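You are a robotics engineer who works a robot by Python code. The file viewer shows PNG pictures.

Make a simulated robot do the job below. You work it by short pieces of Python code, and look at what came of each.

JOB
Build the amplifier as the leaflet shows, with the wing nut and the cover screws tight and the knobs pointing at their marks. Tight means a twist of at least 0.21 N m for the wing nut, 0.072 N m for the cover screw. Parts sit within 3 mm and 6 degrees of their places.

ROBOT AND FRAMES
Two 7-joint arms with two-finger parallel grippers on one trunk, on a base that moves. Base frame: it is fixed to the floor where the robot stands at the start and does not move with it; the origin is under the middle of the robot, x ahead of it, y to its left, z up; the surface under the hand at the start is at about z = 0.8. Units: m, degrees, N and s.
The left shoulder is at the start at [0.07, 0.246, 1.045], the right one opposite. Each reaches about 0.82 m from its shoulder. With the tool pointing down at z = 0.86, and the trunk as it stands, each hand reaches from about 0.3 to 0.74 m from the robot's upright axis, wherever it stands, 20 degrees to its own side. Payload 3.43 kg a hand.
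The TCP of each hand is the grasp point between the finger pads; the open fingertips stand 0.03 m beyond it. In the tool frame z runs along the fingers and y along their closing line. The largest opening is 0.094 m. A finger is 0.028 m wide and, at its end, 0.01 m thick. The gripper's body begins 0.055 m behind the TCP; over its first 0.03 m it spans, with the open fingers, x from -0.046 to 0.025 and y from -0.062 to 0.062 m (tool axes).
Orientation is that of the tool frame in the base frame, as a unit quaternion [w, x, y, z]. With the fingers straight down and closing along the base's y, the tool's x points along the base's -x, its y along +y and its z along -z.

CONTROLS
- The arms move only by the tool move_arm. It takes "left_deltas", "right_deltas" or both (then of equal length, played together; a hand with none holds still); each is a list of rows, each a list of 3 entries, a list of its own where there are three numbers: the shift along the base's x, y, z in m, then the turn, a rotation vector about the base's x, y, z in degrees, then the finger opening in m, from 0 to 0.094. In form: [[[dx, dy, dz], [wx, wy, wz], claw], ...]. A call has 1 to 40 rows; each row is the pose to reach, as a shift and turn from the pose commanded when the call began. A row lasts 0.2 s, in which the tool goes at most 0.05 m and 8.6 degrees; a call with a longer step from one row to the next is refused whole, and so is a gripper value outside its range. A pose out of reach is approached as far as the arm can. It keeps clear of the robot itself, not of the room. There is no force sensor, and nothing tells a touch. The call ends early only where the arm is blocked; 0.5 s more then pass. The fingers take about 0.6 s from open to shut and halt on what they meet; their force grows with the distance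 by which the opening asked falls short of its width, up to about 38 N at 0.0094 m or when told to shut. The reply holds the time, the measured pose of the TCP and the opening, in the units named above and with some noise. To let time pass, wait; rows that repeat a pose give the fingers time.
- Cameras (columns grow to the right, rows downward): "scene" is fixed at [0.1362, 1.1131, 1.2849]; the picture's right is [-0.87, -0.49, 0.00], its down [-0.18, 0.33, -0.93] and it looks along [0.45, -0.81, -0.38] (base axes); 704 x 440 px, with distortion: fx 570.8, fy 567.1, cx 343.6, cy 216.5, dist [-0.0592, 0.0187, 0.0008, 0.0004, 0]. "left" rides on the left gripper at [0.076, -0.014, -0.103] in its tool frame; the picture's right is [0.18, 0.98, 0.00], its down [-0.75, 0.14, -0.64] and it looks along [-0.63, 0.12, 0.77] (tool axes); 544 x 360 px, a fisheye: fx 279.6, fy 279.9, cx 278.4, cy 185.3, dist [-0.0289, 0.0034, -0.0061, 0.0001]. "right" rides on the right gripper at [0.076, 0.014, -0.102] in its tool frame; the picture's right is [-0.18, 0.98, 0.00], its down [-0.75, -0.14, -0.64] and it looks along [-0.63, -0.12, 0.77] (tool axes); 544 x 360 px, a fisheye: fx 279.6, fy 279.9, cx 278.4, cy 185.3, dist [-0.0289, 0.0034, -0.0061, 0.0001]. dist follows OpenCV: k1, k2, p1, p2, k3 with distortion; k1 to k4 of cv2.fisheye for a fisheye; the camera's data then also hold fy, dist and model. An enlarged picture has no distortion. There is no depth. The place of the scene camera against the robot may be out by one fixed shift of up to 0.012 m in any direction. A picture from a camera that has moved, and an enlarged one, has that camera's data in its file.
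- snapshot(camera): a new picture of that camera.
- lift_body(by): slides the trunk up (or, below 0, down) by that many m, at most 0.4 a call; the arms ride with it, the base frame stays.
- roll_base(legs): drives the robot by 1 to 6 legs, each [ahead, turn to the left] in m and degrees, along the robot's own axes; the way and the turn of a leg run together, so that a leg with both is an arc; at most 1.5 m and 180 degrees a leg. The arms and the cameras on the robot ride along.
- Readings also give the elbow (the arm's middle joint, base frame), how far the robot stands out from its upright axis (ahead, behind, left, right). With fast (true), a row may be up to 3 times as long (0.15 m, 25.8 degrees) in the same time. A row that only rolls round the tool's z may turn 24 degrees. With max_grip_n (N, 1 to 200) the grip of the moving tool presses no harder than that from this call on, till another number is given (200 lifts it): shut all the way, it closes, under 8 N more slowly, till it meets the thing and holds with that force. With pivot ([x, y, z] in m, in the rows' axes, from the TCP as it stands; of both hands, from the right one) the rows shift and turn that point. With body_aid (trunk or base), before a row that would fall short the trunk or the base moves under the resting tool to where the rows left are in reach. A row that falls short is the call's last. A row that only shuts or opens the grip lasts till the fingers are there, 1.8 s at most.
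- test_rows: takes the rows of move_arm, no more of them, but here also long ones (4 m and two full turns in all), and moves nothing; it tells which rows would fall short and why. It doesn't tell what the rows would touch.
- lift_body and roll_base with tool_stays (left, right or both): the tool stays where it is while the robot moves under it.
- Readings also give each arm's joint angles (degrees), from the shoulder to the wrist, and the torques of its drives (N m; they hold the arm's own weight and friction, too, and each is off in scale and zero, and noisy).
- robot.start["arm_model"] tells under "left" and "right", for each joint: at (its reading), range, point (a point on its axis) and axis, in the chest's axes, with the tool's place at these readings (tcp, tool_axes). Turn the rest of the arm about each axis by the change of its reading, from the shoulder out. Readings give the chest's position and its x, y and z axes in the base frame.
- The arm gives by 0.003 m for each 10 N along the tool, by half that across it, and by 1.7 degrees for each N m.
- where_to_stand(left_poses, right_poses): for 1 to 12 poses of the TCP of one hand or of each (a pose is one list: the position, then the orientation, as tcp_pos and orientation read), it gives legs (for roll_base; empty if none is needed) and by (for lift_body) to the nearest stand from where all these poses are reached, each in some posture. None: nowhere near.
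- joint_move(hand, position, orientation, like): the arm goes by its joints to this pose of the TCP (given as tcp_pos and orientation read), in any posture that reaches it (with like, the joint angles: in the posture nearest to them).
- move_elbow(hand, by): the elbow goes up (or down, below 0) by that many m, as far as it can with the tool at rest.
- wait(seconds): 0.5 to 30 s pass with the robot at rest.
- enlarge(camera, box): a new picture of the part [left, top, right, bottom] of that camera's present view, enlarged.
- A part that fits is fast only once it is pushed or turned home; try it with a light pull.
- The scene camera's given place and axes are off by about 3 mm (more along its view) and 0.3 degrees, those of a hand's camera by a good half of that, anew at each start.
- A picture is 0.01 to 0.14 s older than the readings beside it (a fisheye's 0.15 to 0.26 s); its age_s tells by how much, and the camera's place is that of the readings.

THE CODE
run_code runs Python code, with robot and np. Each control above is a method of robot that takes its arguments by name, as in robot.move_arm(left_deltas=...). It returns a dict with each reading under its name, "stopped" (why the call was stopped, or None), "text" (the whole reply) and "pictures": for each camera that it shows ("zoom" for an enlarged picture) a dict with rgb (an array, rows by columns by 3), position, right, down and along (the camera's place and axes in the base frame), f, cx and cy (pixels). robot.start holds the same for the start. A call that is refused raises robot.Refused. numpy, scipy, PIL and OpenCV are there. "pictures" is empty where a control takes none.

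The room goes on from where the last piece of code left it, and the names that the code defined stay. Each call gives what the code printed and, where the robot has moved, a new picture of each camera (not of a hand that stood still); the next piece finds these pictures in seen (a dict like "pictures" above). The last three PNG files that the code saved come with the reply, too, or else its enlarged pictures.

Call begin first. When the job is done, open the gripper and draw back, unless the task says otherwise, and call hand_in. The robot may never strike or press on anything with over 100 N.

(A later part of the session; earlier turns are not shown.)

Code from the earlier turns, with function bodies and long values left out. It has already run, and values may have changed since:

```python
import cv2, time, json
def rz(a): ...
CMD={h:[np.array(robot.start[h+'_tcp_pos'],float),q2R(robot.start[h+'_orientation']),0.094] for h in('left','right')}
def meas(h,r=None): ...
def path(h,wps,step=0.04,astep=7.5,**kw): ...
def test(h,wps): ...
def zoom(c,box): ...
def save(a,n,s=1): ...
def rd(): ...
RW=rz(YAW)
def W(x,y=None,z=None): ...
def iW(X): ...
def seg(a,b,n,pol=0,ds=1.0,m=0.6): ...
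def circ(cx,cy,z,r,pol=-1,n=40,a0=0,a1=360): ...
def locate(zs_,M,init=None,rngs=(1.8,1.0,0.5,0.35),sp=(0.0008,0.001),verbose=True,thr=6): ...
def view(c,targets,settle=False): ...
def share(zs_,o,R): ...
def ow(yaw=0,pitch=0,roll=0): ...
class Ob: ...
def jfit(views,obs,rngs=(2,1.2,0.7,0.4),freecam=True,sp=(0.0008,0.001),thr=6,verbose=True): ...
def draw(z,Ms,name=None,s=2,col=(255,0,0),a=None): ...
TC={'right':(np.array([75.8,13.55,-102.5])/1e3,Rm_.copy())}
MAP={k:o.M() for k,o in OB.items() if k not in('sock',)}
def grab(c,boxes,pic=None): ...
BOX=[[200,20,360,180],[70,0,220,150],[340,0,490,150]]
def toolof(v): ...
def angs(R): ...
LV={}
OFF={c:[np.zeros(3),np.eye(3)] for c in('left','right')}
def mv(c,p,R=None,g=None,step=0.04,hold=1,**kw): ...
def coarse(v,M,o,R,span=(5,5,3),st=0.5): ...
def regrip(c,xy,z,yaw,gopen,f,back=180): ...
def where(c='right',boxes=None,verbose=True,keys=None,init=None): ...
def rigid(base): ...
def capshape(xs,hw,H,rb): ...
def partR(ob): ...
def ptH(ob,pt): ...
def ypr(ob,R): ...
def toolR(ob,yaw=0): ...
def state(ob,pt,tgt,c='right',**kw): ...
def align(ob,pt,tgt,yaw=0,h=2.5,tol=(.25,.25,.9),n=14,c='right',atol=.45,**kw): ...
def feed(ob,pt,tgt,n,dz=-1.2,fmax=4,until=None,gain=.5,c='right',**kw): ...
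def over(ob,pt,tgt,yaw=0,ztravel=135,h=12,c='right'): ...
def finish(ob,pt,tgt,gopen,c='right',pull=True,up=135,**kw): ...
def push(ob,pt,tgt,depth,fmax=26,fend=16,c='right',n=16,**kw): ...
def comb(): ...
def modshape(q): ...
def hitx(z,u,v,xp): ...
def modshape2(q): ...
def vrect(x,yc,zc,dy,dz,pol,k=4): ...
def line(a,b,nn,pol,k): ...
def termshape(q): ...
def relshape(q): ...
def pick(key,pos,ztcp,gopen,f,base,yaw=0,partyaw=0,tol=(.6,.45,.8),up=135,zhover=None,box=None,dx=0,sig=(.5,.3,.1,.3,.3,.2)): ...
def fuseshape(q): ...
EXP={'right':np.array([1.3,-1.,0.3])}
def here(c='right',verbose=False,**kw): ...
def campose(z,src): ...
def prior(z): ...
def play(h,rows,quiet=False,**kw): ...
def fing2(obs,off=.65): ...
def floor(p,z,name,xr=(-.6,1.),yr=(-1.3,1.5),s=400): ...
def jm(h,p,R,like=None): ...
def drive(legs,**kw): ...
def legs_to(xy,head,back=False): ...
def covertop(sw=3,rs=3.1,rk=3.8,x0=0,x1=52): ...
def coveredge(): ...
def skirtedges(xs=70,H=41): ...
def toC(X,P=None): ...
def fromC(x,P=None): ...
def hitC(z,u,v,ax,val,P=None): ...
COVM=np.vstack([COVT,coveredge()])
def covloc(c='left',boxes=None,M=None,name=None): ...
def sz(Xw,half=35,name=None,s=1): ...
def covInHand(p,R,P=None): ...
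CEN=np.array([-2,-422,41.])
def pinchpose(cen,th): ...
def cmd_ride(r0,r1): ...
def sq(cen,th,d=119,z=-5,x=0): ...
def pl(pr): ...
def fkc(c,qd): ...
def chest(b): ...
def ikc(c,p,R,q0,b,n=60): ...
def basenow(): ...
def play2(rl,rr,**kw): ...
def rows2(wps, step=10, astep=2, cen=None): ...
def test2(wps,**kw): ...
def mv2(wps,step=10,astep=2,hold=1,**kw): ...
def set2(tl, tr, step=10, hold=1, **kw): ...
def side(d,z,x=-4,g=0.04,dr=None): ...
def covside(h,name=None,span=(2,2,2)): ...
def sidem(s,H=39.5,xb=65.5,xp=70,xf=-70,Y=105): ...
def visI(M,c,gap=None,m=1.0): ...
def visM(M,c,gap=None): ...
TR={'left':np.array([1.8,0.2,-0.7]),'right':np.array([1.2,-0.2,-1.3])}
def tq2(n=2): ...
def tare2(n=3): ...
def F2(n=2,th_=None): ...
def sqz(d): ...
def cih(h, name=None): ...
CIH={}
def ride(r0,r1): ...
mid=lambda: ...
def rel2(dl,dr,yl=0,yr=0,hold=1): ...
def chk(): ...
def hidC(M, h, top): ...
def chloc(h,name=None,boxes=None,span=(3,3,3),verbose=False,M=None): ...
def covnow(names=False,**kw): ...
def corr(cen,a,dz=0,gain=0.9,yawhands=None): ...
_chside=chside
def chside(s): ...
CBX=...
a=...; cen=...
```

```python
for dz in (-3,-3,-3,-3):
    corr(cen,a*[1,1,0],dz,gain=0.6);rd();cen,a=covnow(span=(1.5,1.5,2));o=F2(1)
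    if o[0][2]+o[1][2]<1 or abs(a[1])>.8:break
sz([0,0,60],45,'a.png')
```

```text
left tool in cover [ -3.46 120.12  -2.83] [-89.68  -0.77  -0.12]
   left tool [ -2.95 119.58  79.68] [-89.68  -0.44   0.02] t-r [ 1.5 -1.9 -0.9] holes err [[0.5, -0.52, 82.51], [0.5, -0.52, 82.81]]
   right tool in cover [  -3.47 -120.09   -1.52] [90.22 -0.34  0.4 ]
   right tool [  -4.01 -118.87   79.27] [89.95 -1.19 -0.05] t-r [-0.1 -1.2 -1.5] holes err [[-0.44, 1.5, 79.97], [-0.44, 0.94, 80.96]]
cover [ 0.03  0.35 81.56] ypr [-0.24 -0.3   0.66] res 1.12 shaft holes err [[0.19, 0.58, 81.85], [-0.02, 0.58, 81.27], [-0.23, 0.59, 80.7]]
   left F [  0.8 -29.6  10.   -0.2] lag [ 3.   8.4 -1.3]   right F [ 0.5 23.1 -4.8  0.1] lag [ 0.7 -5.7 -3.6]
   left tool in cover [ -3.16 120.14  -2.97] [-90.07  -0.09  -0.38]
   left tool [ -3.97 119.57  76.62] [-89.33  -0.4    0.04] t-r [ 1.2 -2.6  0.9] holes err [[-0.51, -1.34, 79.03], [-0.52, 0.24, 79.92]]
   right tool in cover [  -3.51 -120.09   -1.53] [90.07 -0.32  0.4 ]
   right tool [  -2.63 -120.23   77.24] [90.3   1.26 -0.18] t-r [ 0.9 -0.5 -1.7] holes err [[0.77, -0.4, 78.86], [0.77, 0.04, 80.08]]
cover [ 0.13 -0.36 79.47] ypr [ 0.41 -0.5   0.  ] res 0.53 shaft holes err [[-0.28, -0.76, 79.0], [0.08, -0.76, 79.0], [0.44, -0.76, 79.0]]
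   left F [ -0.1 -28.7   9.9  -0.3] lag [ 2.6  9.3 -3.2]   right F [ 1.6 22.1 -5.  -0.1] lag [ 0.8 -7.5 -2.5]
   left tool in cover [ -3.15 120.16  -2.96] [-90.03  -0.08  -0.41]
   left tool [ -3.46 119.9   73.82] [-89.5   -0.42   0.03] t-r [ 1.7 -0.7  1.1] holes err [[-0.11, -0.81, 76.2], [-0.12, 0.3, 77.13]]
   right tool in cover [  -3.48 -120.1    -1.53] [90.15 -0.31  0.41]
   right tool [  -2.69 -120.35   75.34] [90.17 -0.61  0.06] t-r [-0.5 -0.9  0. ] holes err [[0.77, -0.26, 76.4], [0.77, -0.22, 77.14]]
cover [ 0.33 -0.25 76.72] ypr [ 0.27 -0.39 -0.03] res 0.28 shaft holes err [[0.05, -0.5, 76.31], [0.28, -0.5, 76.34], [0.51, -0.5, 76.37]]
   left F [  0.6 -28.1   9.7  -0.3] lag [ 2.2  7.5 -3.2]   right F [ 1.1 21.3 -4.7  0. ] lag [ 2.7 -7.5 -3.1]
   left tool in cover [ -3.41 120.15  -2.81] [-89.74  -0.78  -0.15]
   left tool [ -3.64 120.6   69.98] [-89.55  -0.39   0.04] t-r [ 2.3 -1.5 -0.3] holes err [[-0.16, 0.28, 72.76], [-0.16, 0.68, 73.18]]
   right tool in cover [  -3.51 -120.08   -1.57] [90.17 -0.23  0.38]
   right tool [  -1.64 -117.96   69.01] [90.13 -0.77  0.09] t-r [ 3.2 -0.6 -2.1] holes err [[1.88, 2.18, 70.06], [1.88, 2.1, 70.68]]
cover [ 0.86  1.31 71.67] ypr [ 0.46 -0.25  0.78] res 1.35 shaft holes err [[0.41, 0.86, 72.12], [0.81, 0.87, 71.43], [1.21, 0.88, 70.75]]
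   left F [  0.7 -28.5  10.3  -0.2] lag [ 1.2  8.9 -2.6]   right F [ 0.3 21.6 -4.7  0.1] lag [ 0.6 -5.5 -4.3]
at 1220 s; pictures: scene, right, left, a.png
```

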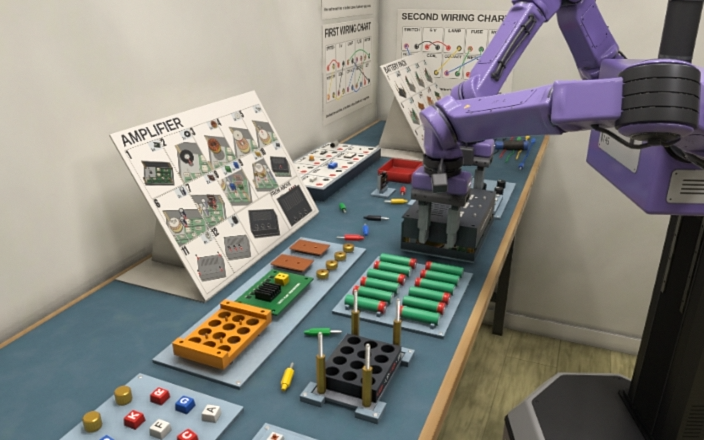

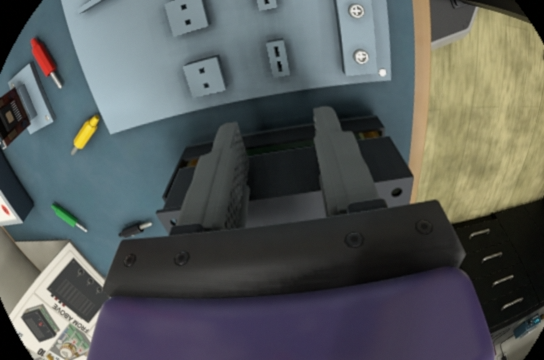

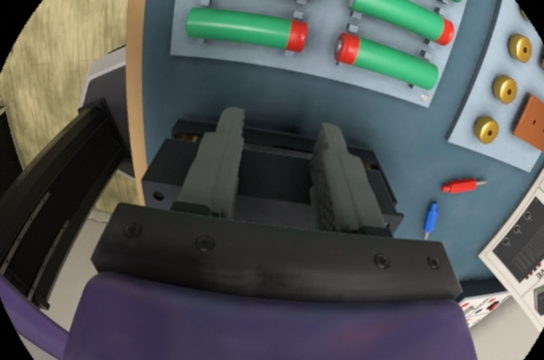

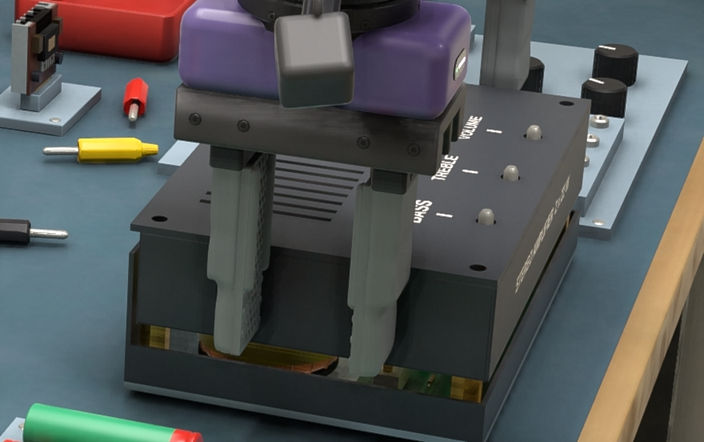

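```python
for dz in (-3,-3,-2,-2,-2,-2):
    rel2([0,0,dz],[0,0,dz]);rd();p,R=chloc('left',span=(1.5,1.5,2));print(p.round(2),iW(meas('left')[0]).round(1),iW(meas('right')[0]).round(1));o=F2(2)
    if o[0][2]<6 and o[1][2]<-7.5:break
for h in TR:cih(h)
sz([0,0,50],45,'a.png')
```

```text
[ -4.32 120.01  66.91] [ -6.3 121.5  65.5] [  -5.  -118.8   69.5]
   left F [  0.4 -28.3  10.   -0.3] lag [ 0.9  8.2 -4.4]   right F [ 0.8 21.6 -4.6  0. ] lag [ 0.4 -7.  -2.9]
[ -3.91 119.91  65.27] [ -5.8 120.8  65.7] [  -4.1 -119.4   64.1]
   left F [  0.5 -27.5  10.2  -0.2] lag [ 1.4  7.5 -1.2]   right F [ 0.4 21.  -4.7  0.1] lag [ 1.2 -7.5 -5.3]
[ -3.87 119.62  63.14] [ -5.9 120.5  62.4] [  -6.8 -118.7   64.2]
   left F [  1.1 -28.   10.3  -0.1] lag [ 1.3  7.3 -2.5]   right F [-1.3 21.7 -4.4  0.2] lag [-1.4 -6.9 -3.2]
[ -4.2  119.56  61.02] [ -6.6 121.9  60.7] [  -5.6 -118.3   61.3]
   left F [  0.7 -28.2   9.7  -0.2] lag [ 0.6  8.7 -2.2]   right F [-0.3 21.1 -6.5  0.2] lag [-0.1 -6.5 -4.1]
[ -4.3  119.56  60.98] [ -6.7 121.9  60.7] [  -5.6 -118.3   61.2]
   left F [ -0.5 -29.1   5.8  -0.2] lag [ 0.5  8.7 -0.2]   right F [-0.5 20.8 -9.2  0.2] lag [-0.1 -6.5 -2.2]
   left tool in cover [ -3.17 120.14  -2.97] [-89.94  -0.02  -0.34]
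   right tool in cover [  -3.49 -120.1    -1.6 ] [90.24 -0.14  0.37]
at 1229 s; pictures: scene, right, left, a.png
```

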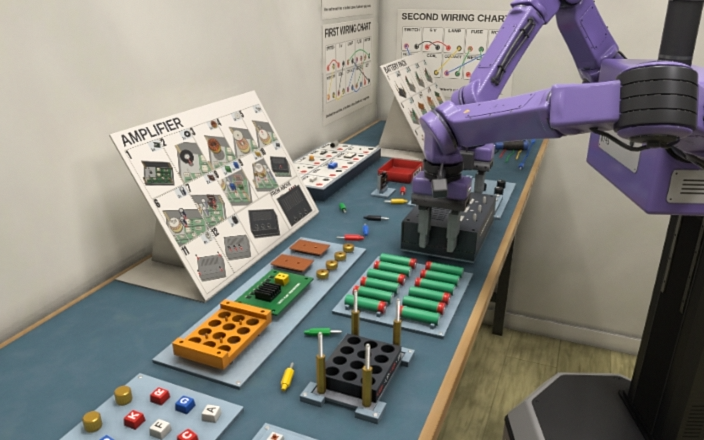

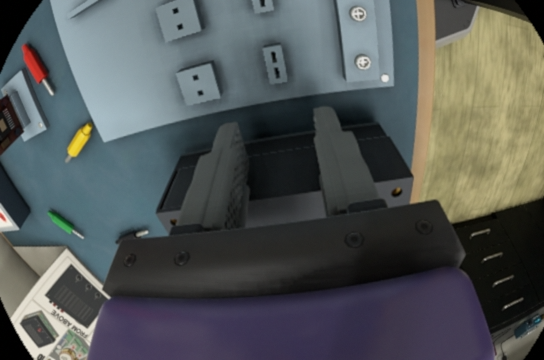

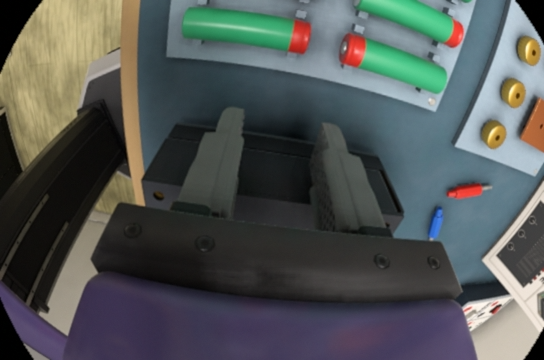

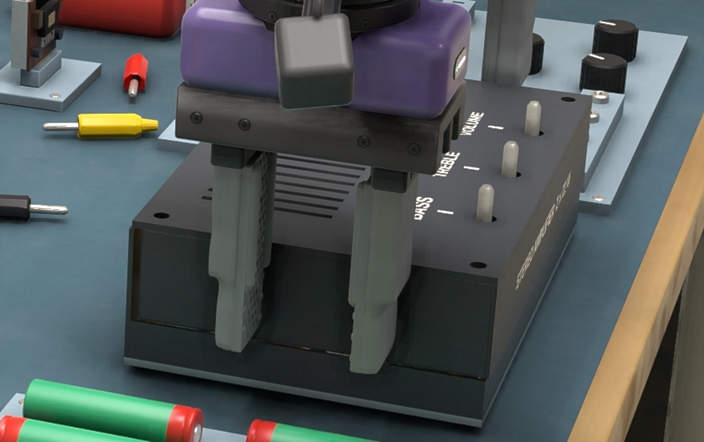

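```python
cen,a=covnow(True,span=(1.5,1.5,1.5))
im=[]
for h,s in(('left',1),('right',-1)):
    for x in(-61,61):
        z=view(h,[([x,96*s,63],12)])[0];share([z],LV[h][0]['o'],LV[h][0]['Rf']);im.append(cv2.resize(np.clip(draw(z,[circ(x,96*s,61,2.0,0,16),circ(x,96*s,64,3.1,0,24)],s=1)*1.5,0,255),(400,400)))
save(np.hstack(im),'a.png')
```

```text
left tool in cover [ -3.16 120.15  -2.97] [-89.94  -0.02  -0.35]
   left tool [ -4.31 119.56  60.98] [-89.71  -0.3   -0.04] t-r [ 2.4 -2.3  0.3] holes err [[-1.06, -0.84, 63.52], [-1.07, -0.34, 64.17]]
   right tool in cover [  -3.5  -120.09   -1.6 ] [90.24 -0.14  0.36]
   right tool [  -5.82 -118.62   63.23] [90.19 -0.32  0.13] t-r [-0.2 -0.3  2. ] holes err [[-2.3, 1.53, 64.53], [-2.3, 1.42, 65.02]]
cover [-1.68  0.44 64.31] ypr [-0.24 -0.27 -0.28] res 1.53 shaft holes err [[-1.52, 0.67, 63.81], [-1.73, 0.67, 64.05], [-1.94, 0.67, 64.29]]
at 1229 s; pictures: left.png, right.png, a.png
```

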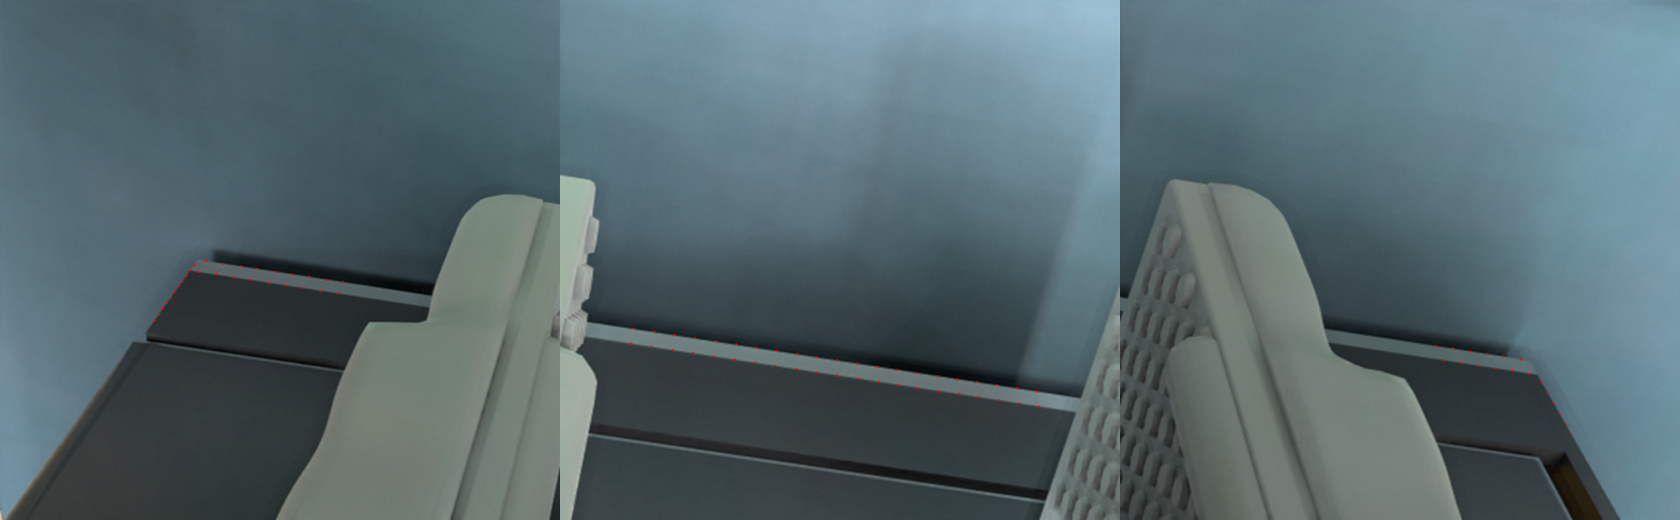

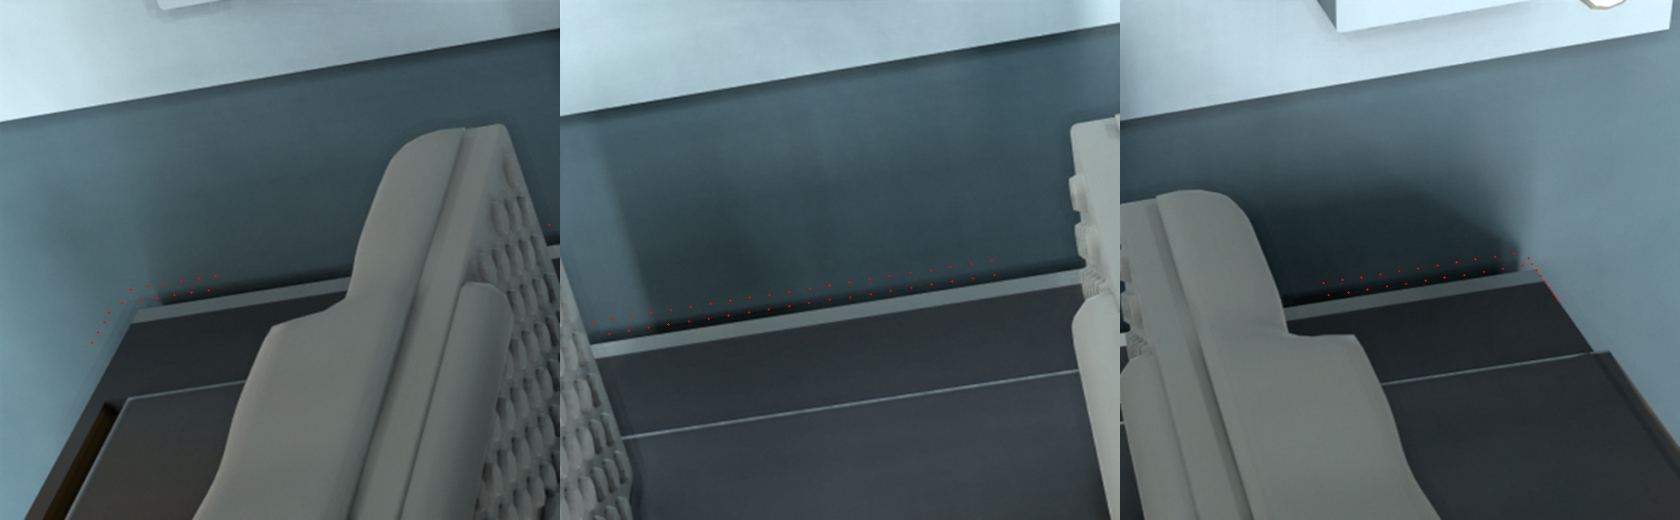

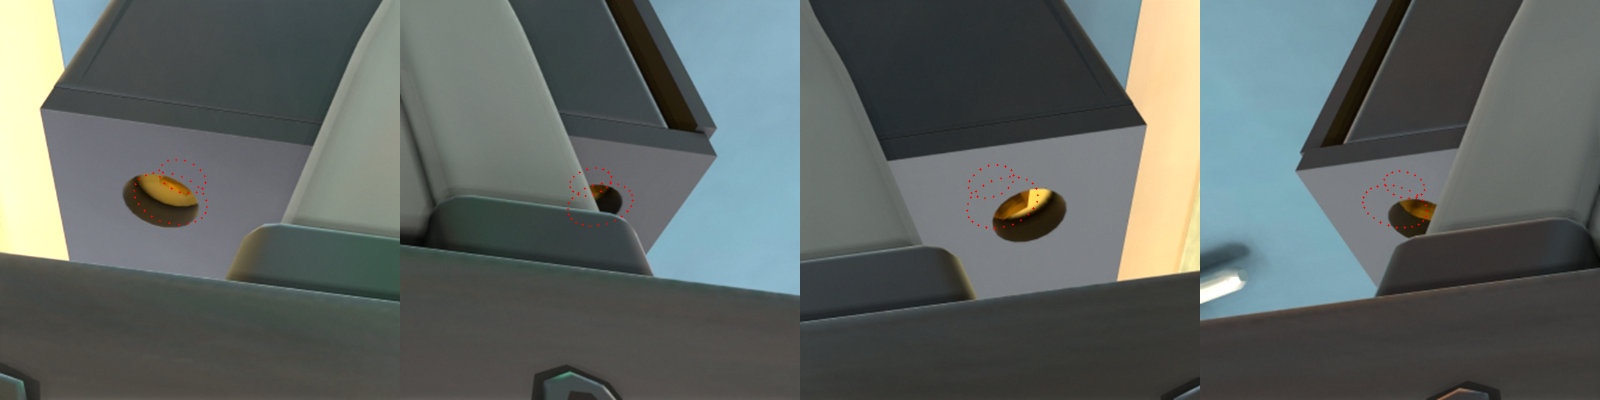

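```python
def chloc2(h,cen,name=None):
    s=1 if h=='left' else -1;M=chside(s);M=M[visI(M,h,m=2)&hidC(M,h,cen[2]+1)];v=grab(h,CBX[h]);t,r=TC[h];pc,Rc2=CIH[h]
    o,R=prior(v[0]);o=W(pc+cen)+R@r.T@t
    locate(v,M,rngs=(1.4,.9,.6,.35),init=(o,R),sp=(.004,.003),thr=3,verbose=False);p,R=toolof(v);LV[h]=v;OFF[h]=[p-iW(CMD[h][0]),R@CMD[h][1].T]
    if name:save(np.hstack([cv2.resize(np.clip(draw(z,[M],s=1.2)*1.4,0,255),(560,520)) for z in v]),name)
    return p,R
_chloc=chloc
chloc=lambda h,name=None,**kw:chloc2(h,CEN,name)
CEN=np.array([-.8,-.6,64]);cen,a=covnow()
rel2([0,0,3.5],[0,0,3.5]);rd();F2(1);cen,a=covnow()
for i in range(4):
    if abs(cen[:2]).max()<.3 and abs(a[0])<.15:break
    corr(cen,a*[1,1,0],0,gain=0.7);rd();CEN=np.r_[0,0,cen[2]];cen,a=covnow(True);F2(1)
```

```text
left tool in cover [ -3.16 120.15  -2.97] [-89.95  -0.02  -0.35]
   left tool [ -4.3  119.54  60.99] [-89.71  -0.32  -0.05] t-r [ 2.4 -2.4  0.3] holes err [[-1.05, -0.86, 63.52], [-1.05, -0.36, 64.16]]
   right tool in cover [  -3.5  -120.09   -1.6 ] [90.23 -0.14  0.36]
   right tool [  -4.73 -120.7    62.56] [89.98 -0.44  0.16] t-r [ 0.9 -2.4  1.4] holes err [[-1.12, -0.35, 63.83], [-1.12, -0.88, 64.26]]
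cover [-1.09 -0.61 63.94] ypr [-0.02 -0.25 -0.06] res 0.27 shaft holes err [[-1.12, -0.59, 63.65], [-1.14, -0.59, 63.7], [-1.15, -0.59, 63.75]]
   left F [  1.1 -27.8  10.   -0.2] lag [ 1.2  7.5 -2.3]   right F [-0.4 21.3 -4.7  0.2] lag [ 0.1 -7.5 -3.5]
   left tool in cover [ -3.15 120.16  -3.01] [-89.97   0.16  -0.34]
   left tool [ -4.13 119.34  62.87] [-89.76  -0.42   0.04] t-r [ 1.9 -1.4  0.8] holes err [[-0.91, -1.06, 65.26], [-0.91, -0.62, 66.06]]
   right tool in cover [  -3.51 -120.09   -1.48] [90.25 -0.56  0.36]
   right tool [  -4.67 -120.86   63.59] [89.97 -0.69  0.11] t-r [ 0.6 -1.5  0.2] holes err [[-1.05, -0.5, 64.77], [-1.06, -1.08, 65.3]]
cover [-0.98 -0.82 65.35] ypr [-0.04 -0.31  0.19] res 0.29 shaft holes err [[-1.0, -0.78, 65.21], [-1.03, -0.78, 65.04], [-1.07, -0.78, 64.88]]
   left tool in cover [ -3.15 120.16  -2.95] [-90.02  -0.1   -0.33]
   left tool [ -3.95 119.47  62.76] [-89.65  -0.43   0.05] t-r [ 2.  -1.3  0.8] holes err [[-0.66, -1.08, 65.18], [-0.66, -0.28, 65.99]]
   right tool in cover [  -3.5  -120.09   -1.55] [90.22 -0.3   0.38]
   right tool [  -3.91 -120.79   64.39] [90.06 -0.62  0.06] t-r [ 0.5 -2.4  0.6] holes err [[-0.35, -0.53, 65.47], [-0.36, -0.86, 66.17]]
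cover [-0.51 -0.69 65.7 ] ypr [ 0.1  -0.35 -0.07] res 0.3 shaft holes err [[-0.64, -0.78, 65.3], [-0.56, -0.78, 65.36], [-0.47, -0.78, 65.43]]
   left F [  0.7 -28.1  10.   -0.2] lag [ 0.6  7.  -2.4]   right F [ 0.2 21.4 -4.   0.1] lag [ 0.3 -7.1 -3.1]
   left tool in cover [ -3.19 120.14  -2.9 ] [-89.96  -0.31  -0.3 ]
   left tool [ -3.15 120.38  62.16] [-89.66  -0.42   0.08] t-r [ 2.5 -1.5  0.8] holes err [[0.15, -0.07, 64.63], [0.15, 0.56, 65.44]]
   right tool in cover [  -3.54 -120.07   -1.61] [90.21 -0.13  0.34]
   right tool [  -3.29 -119.77   64.38] [90.01 -0.68  0.03] t-r [ 1.8 -2.2  2.6] holes err [[0.32, 0.51, 65.44], [0.32, 0.1, 66.11]]
cover [ 0.23  0.27 65.41] ypr [ 0.05 -0.35 -0.22] res 0.29 shaft holes err [[0.14, 0.22, 64.88], [0.19, 0.22, 65.08], [0.23, 0.22, 65.27]]
   left F [  0.9 -28.8  10.   -0.2] lag [ 0.5  7.6 -3. ]   right F [ 0.2 22.2 -4.8  0.1] lag [-0.6 -6.8 -5.1]
at 1232 s; pictures: scene, left.png, right.png
```

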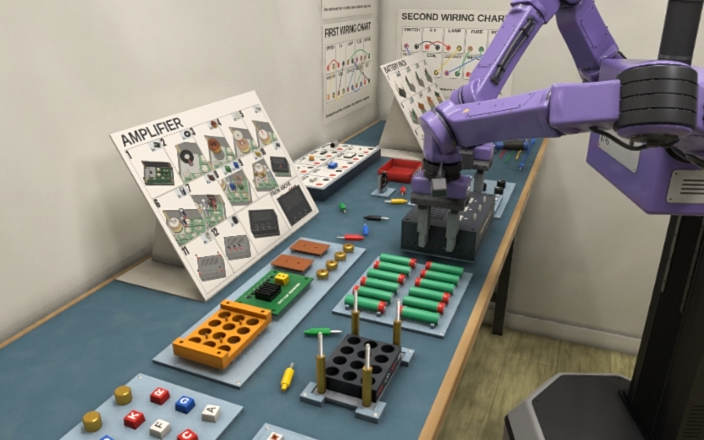

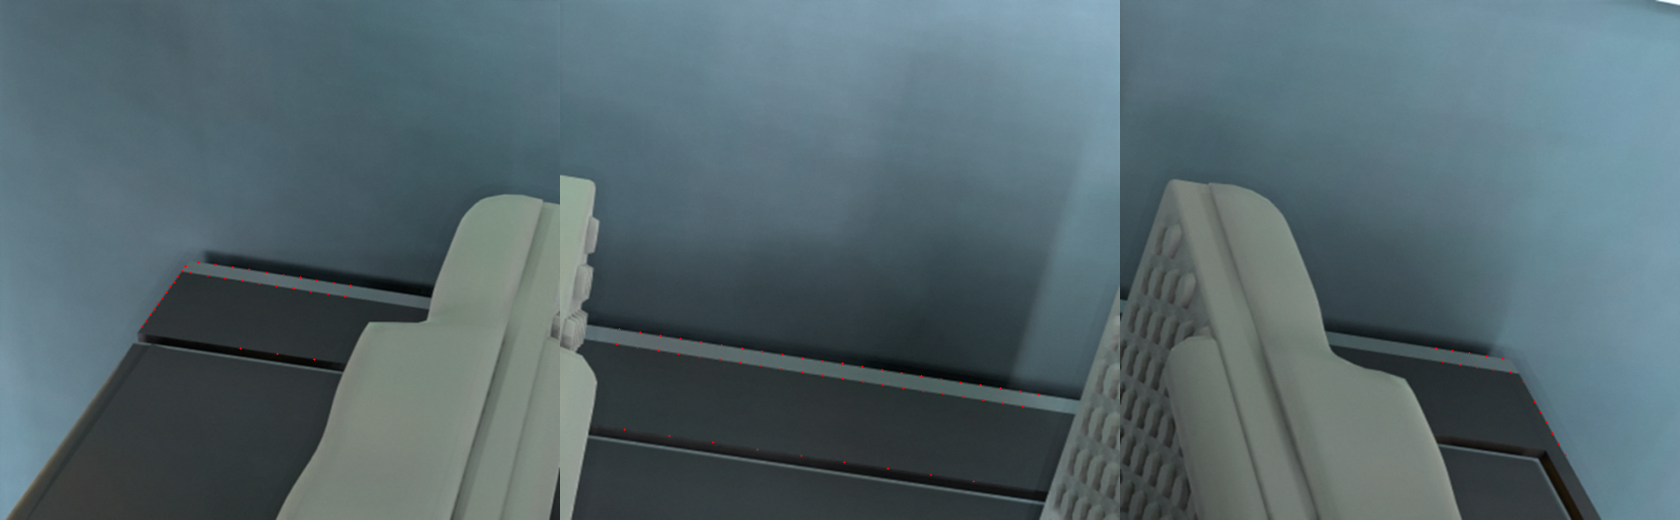

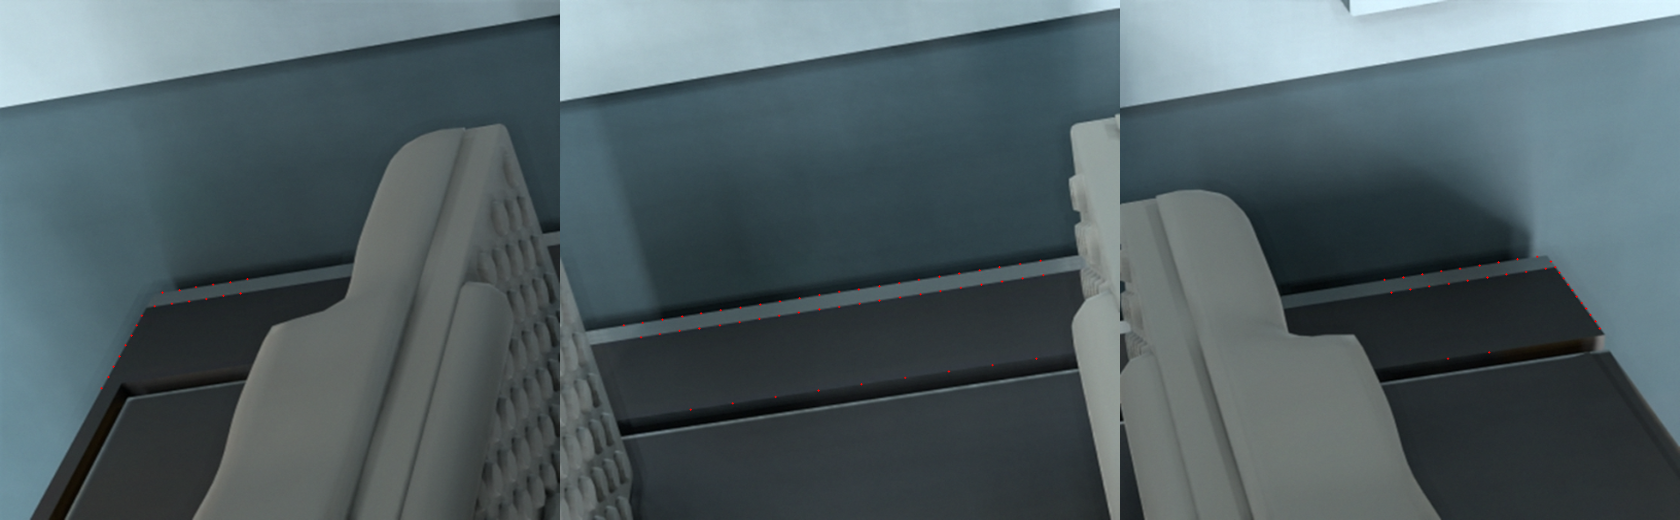

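```python
rel2([0,0,-2.5],[0,0,-3]);rd();CEN=np.array([0,0,64.]);cen,a=covnow();F2(2)
```

```text
left tool in cover [ -3.15 120.14  -2.94] [-90.01  -0.14  -0.27]
   left tool [ -3.61 120.36  61.  ] [-89.54  -0.42   0.09] t-r [ 2.2 -1.2  0.2] holes err [[-0.27, -0.27, 63.47], [-0.27, 0.74, 64.22]]
   right tool in cover [  -3.52 -120.07   -1.59] [90.19 -0.22  0.32]
   right tool [  -3.17 -119.76   62.59] [90.12 -0.63  0.05] t-r [ 1.8 -2.4 -1. ] holes err [[0.37, 0.4, 63.74], [0.37, 0.24, 64.32]]
cover [ 0.05  0.28 63.93] ypr [ 0.19 -0.31 -0.06] res 0.34 shaft holes err [[-0.17, 0.09, 63.59], [0.0, 0.09, 63.64], [0.17, 0.09, 63.68]]
   left F [  0.  -29.    8.3  -0.3] lag [ 0.2  7.3 -1.1]   right F [ 1.4 22.2 -7.5  0. ] lag [-0.5 -6.6 -0.3]
at 1234 s; pictures: scene, 5375_zoom.png, 5376_zoom.png, 5377_zoom.png
```

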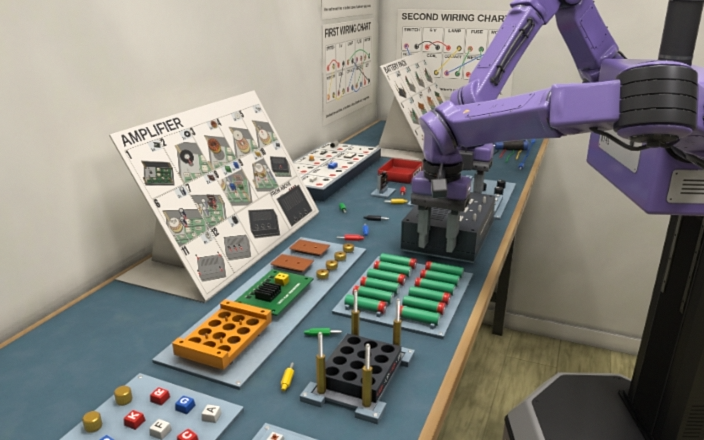

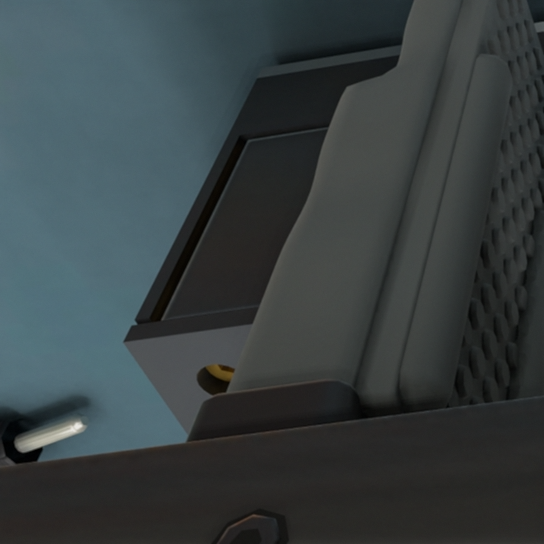

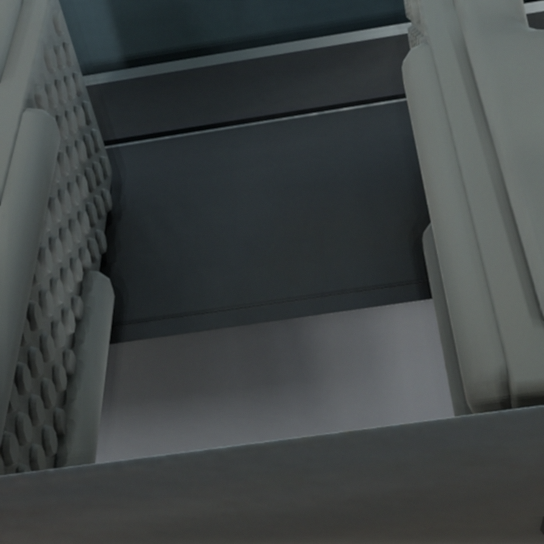

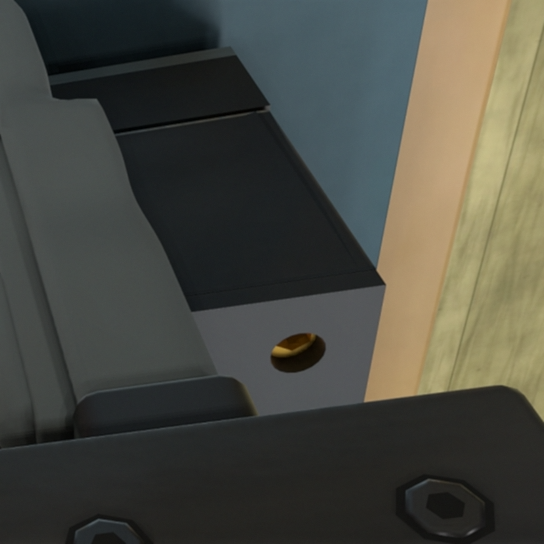

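```python
def sqzn(d,n):
    a=angs(CMD['left'][1])[0]+90;u=RW@rz(a)@np.array([0,d/1e3,0])
    rl=[(CMD['left'][0]-u*i/n,*CMD['left'][1:]) for i in range(1,n+1)];rr=[(CMD['right'][0]+u*i/n,*CMD['right'][1:]) for i in range(1,n+1)];return play2(rl,rr)
sqzn(-8,10);rd();F2(1);sqzn(-6,5);rd();F2(1)
mv2([(0,0,90,0)],step=12);rd()
sz([0,0,50],45,'a.png')
```

```text
left F [ 0.7 -8.7  8.3 -0.2] lag [ 0.6 -0.4 -0.2]   right F [ 1.2  1.8 -4.6  0.1] lag [-1.1  1.  -0.1]
   left F [ 0.8 -6.5  8.6 -0.3] lag [ 1.1 -0.8 -1.1]   right F [ 1.8 -0.2 -7.4 -0. ] lag [-1.6 -0.4 -0.7]
at 1241 s; pictures: scene, right, left, a.png
```

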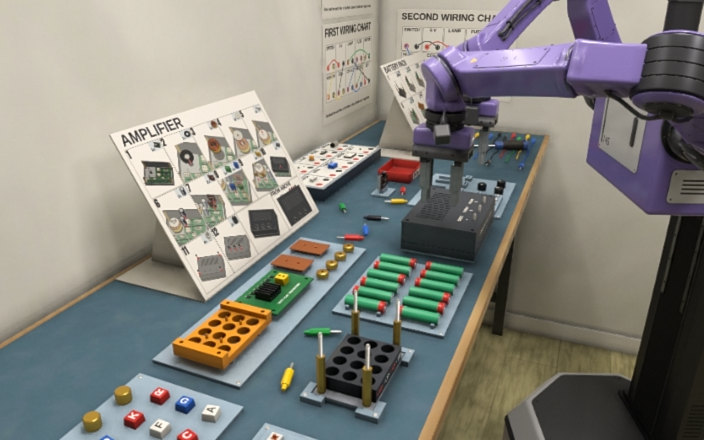

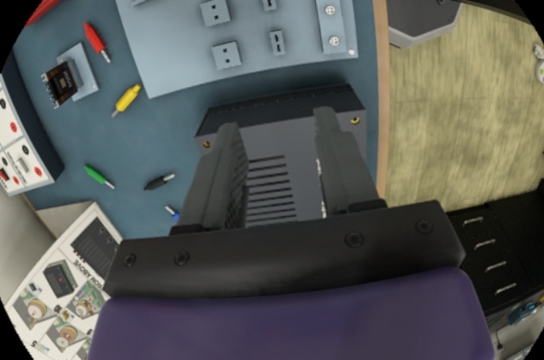

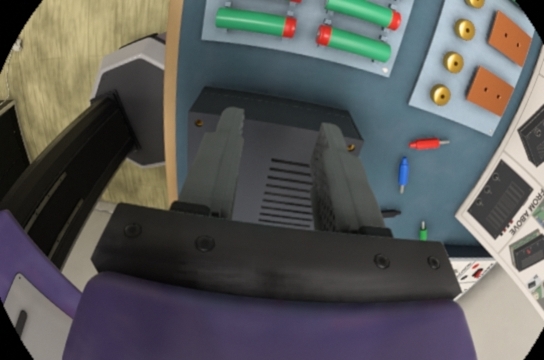

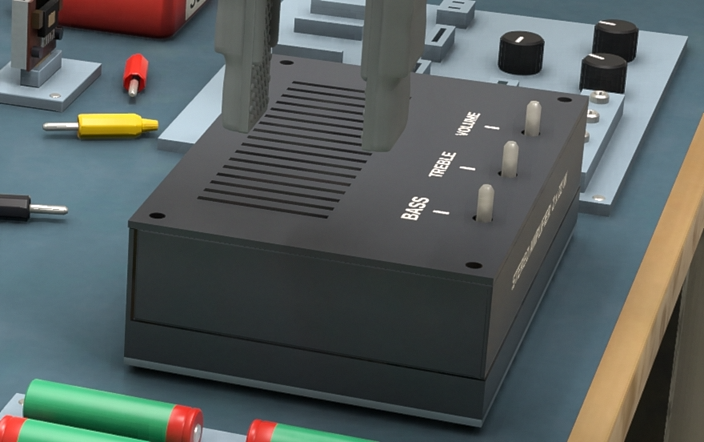

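```python
z=zoom('scene',[180,225,270,295]);save(z['rgb'],'a.png',1.5)
z=zoom('scene',[230,170,330,250]);save(z['rgb'],'b.png',1.5)
z=zoom('scene',[470,128,550,168]);save(z['rgb'],'c.png',1.5)
```

```text
at 1241 s; pictures: a.png, b.png, c.png
```

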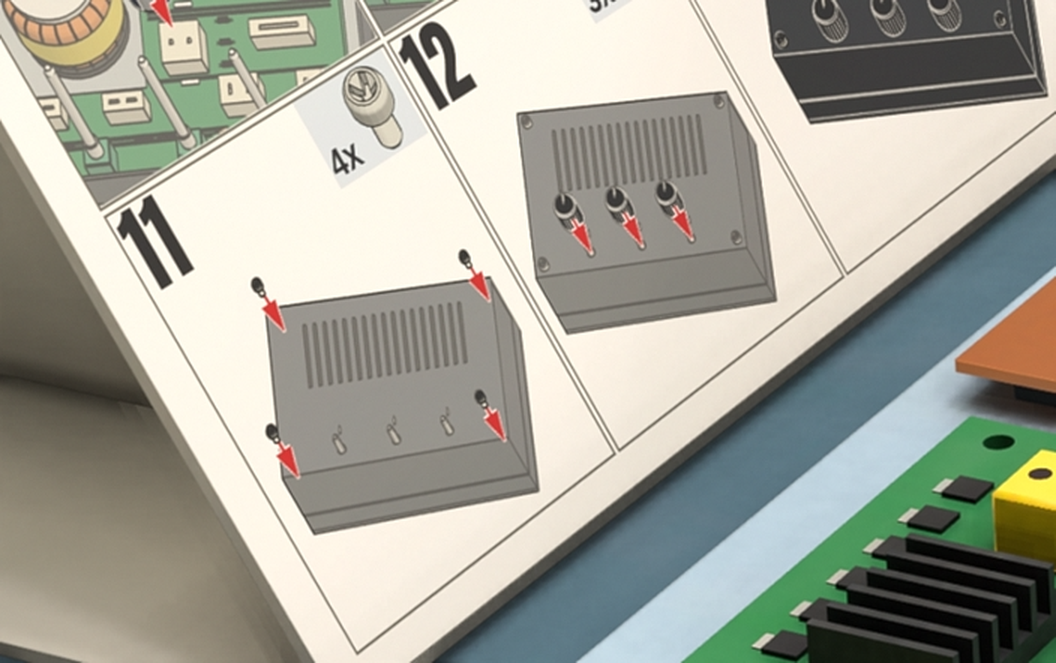

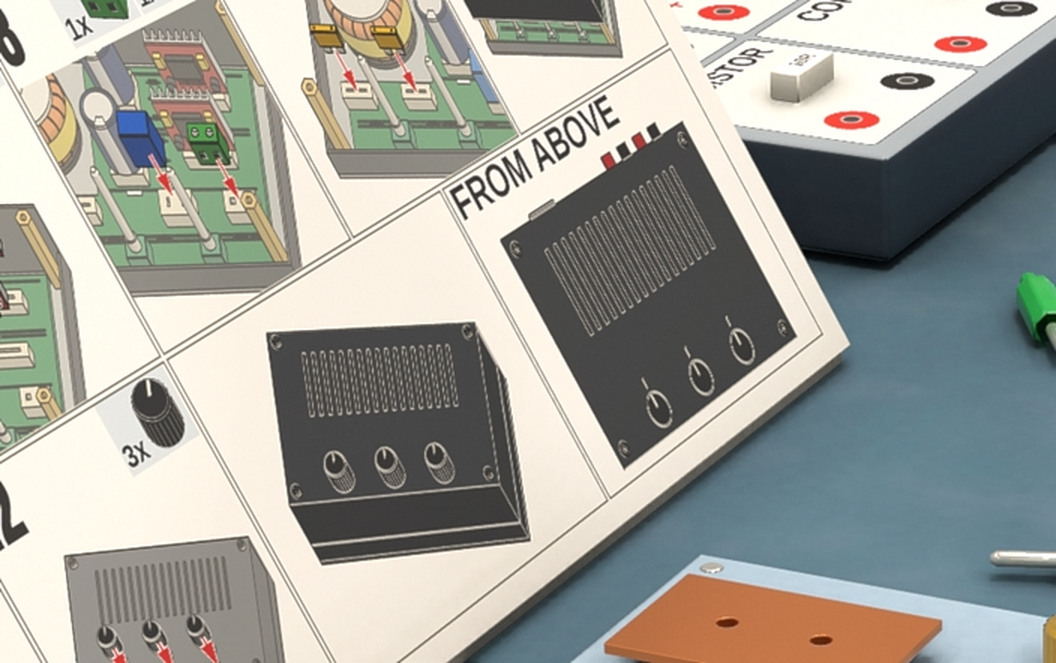

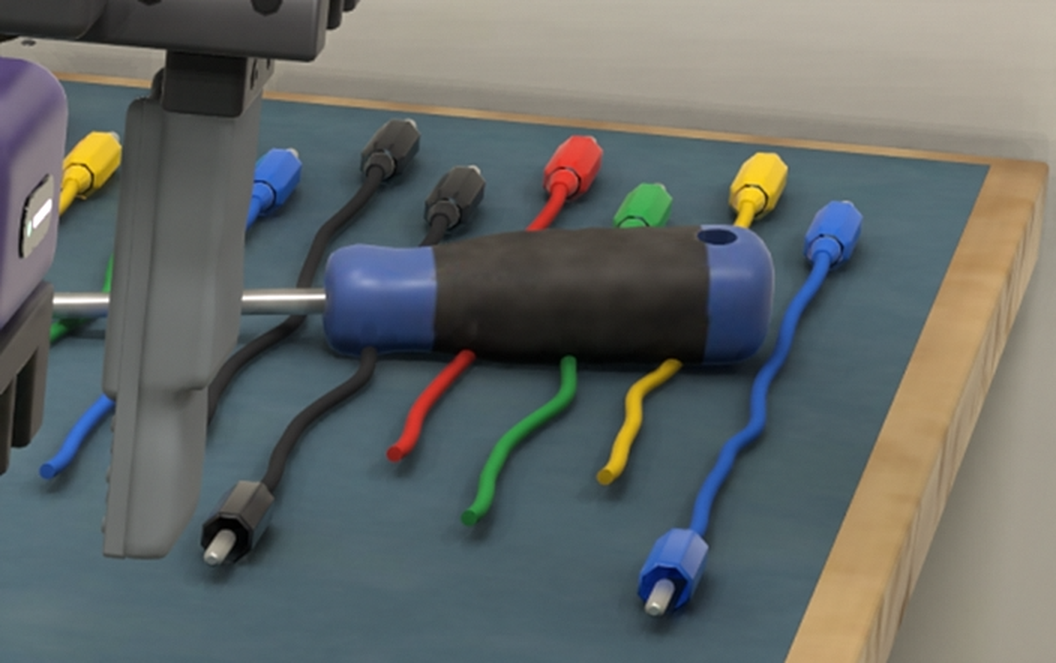

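```python
b=basenow();print(b)
def relW(dx,dy,z):
    b=basenow();return W(np.r_[b[0],b[1],0]+rz(b[2])@np.array([dx,dy,z],float))
wl=[(W(-20,170,260),None,0.04),(relW(360,330,380),ow(b[2]-10),0.04)]
wr=[(W(0,-150,220),None,0.04),(relW(430,-220,230),ow(b[2]),0.04)]
test('left',wl);test('right',wr)
```

```text
(np.float64(-418.50662024701217), np.float64(-238.12630852012782), 20.4, 1.052)
every row is in reach
every row is in reach
at 1241 s; pictures: scene
```

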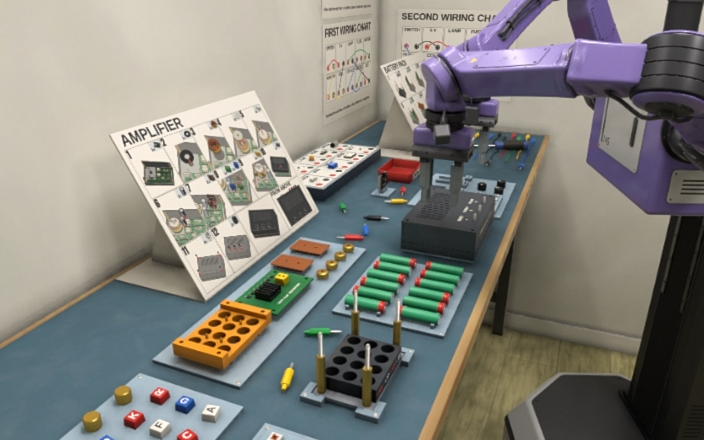

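```python
path('left',wl);path('right',wr)
drive(legs_to((-445,20),0));print(basenow())
c='right'
q=[130,10,30,90,-30,-85,0]
for pt in [(-57,-235,47),(-57,-151,47),(-61,-96,95),(61,-96,95),(-61,96,95),(61,96,95),(-49,-332,40)]:
    q,e,m,P=ikc('right',W(pt),ow(0),q,basenow());print(pt,q.round(0),round(e,1),round(m),robot.where_to_stand(right_poses=[pl((W(pt),ow(0)))])['text'].replace('\n',' '))
```

```text
left t 1245.2 p [0.2527 0.2722 1.179 ] err mm [ 0.5 -1.2 -1. ] aerr [-0.02  0.11 -0.22] gap 0.0403 q [170.7, 62.3, 50.0, 102.8, 19.7, -159.2, 97.1]
right t 1248.2 p [ 0.5568 -0.1892  1.0272] err mm [-1.1 -0.1 -2.8] aerr [-0.09 -0.14 -0.18] gap 0.04 q [166.8, 33.9, 27.5, 113.7, -12.1, -87.7, 62.7]
robot [0.0332, 0.0721, 5.6] W [-434.   18.] stopped None [0.484, 0.272, 0.569, 0.472]
(np.float64(-434.35516320985926), np.float64(18.488974902264605), -0.20000000000000018, 1.0535)
(-57, -235, 47) [158.  31.  10. 131. -40. -48.  54.] 0.0 12 legs: [] by: 0.0
(-57, -151, 47) [146.  29.  29. 129. -44. -54.  74.] 0.0 15 legs: [] by: 0.0
(-61, -96, 95) [141.  31.  46. 126. -39. -70.  88.] 0.0 18 legs: [] by: 0.0
(61, -96, 95) [126.  26.  51.  98. -36. -80.  78.] 0.0 44 legs: [] by: 0.0
(-61, 96, 95) [122.   2.  68.  99. -36. -80. 107.] 0.0 25 legs: [] by: 0.0
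(61, 96, 95) [108.  -1.  72.  71. -38. -95.  95.] 0.0 22 legs: [[0.075, 0.0]] by: 0.0
(-49, -332, 40) [ 118.   86.   57.  126.  -60. -103.   71.] 0.0 18 legs: [] by: 0.0
at 1257 s; pictures: scene, right, left
```

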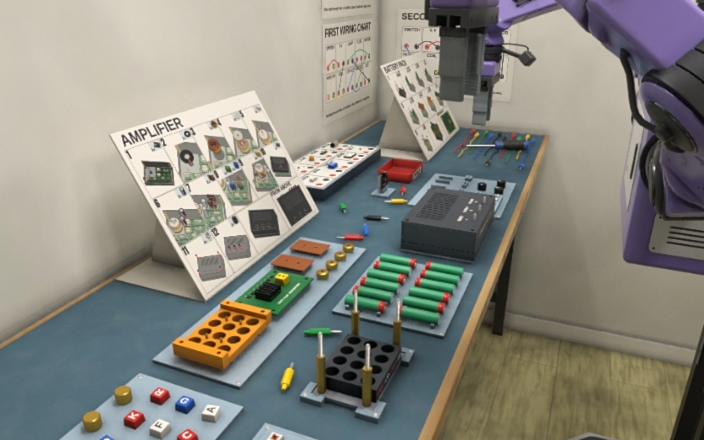

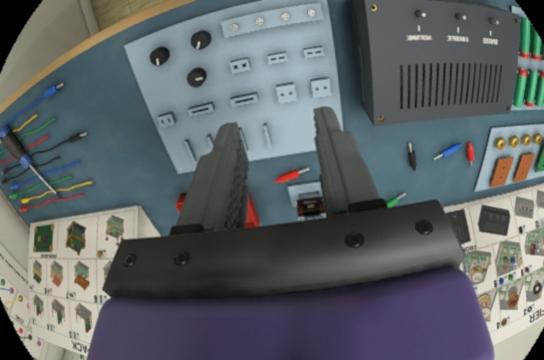

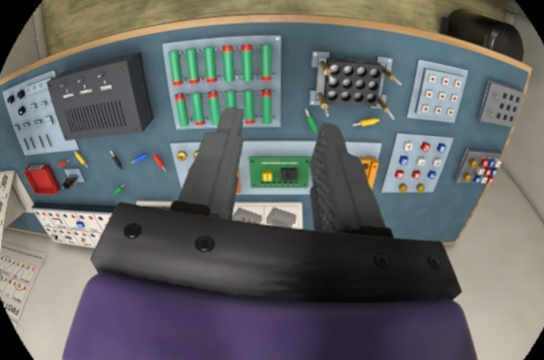

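```python
MAPOLD=dict(MAP)
for k in list(MAP):
    if k[0]=='S' or k[:2] in('so','C_'):MAP.pop(k)
COVP=np.array([0,0,64,0,0,0.]);MAP['C_cov']=rigid(COVM)(COVP);print(list(MAP),BOX,EXP)
OFF[c]=[np.array([1.,-1,0]),np.eye(3)]
def covhere(c='right',boxes=None,span=(4,4,3),verbose=False,name=None,M=None):
    M=MAP['C_cov'] if M is None else M;M=M[visI(M,c,m=2)];v=grab(c,boxes or [[150,0,290,140],[280,0,420,140]]);o,R=prior(v[0]);M=M[((W(M[:,:3])-o)@R[:,2])>0.03]
    locate(v,M,rngs=(1.4,.9,.6,.35),init=coarse(v,M,o,R,span=span),sp=(.002,.002),verbose=verbose);p,R=toolof(v);LV[c]=v;OFF[c]=[p-iW(CMD[c][0]),R@CMD[c][1].T]
    if verbose:print('  tool',p.round(2),angs(R).round(2),'t-r',(p-iW(meas(c)[0])).round(1))
    if name:save(np.hstack([draw(z,[M],s=1.2) for z in v]),name)
    return p,R
im=[];HO={}
for (x,y) in [(-61,-96),(61,-96),(61,96),(-61,96)]:
    mv(c,[x+55,y-5,125],ow(0),0.06);rd();p,R=covhere(verbose=True)
    z=view(c,[([x,y,63],8)])[0];share([z],LV[c][0]['o'],LV[c][0]['Rf']);HO[(x,y)]=z
    im.append(cv2.resize(np.clip(draw(z,[circ(x,y,61,2.0,0,16),circ(x,y,64,3.1,0,24)],s=1)*1.3,0,255),(400,400)))
save(np.hstack(im),'a.png')
```

```text
['tray', 'blk', 's1', 's2', 's3', 's4', 'h_c1', 'h_c2', 'hh_c1', 'hh_c2', 'h_m1', 'h_m2', 'hh_m1', 'hh_m2', 'h_t', 'h_r', 'h_f1', 'h_f2', 'C_cov'] [[200, 20, 360, 180], [70, 0, 220, 150], [340, 0, 490, 150]] {'right': array([ 1.3, -1. ,  0.3]), 'left': array([ 1. , -1.7, -1. ])}
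loc n 167 inl 135 med 0.35 d mm [ 0.1  -2.08  0.17] deg [ 0.13 -0.01  0.  ]
  tool [  -6.37 -105.61  127.25] [-0.08 -0.08  0.22] t-r [ 0.5 -1.9 -0.6]
loc n 79 inl 69 med 0.34 d mm [-4.47 -1.64 -0.62] deg [ 0.02 -1.62 -0.15]
  tool [112.61 -98.12 126.21] [-0.12  1.9  -0.25] t-r [-1.  -2.4  4.2]
loc n 83 inl 75 med 0.41 d mm [-0.81 -2.32  0.27] deg [ 0.49 -0.41 -0.01]
  tool [116.83  92.62 122.39] [-0.04 -1.27  0.71] t-r [-0.7 -3.4  1.3]
loc n 102 inl 83 med 0.5 d mm [-0.69 -0.62 -0.3 ] deg [-0.    0.04 -0.07]
  tool [ -3.37  89.65 123.96] [-0.14 -0.76 -0.53] t-r [-0.3 -1.6 -0.4]
at 1266 s; pictures: scene, right, a.png
```

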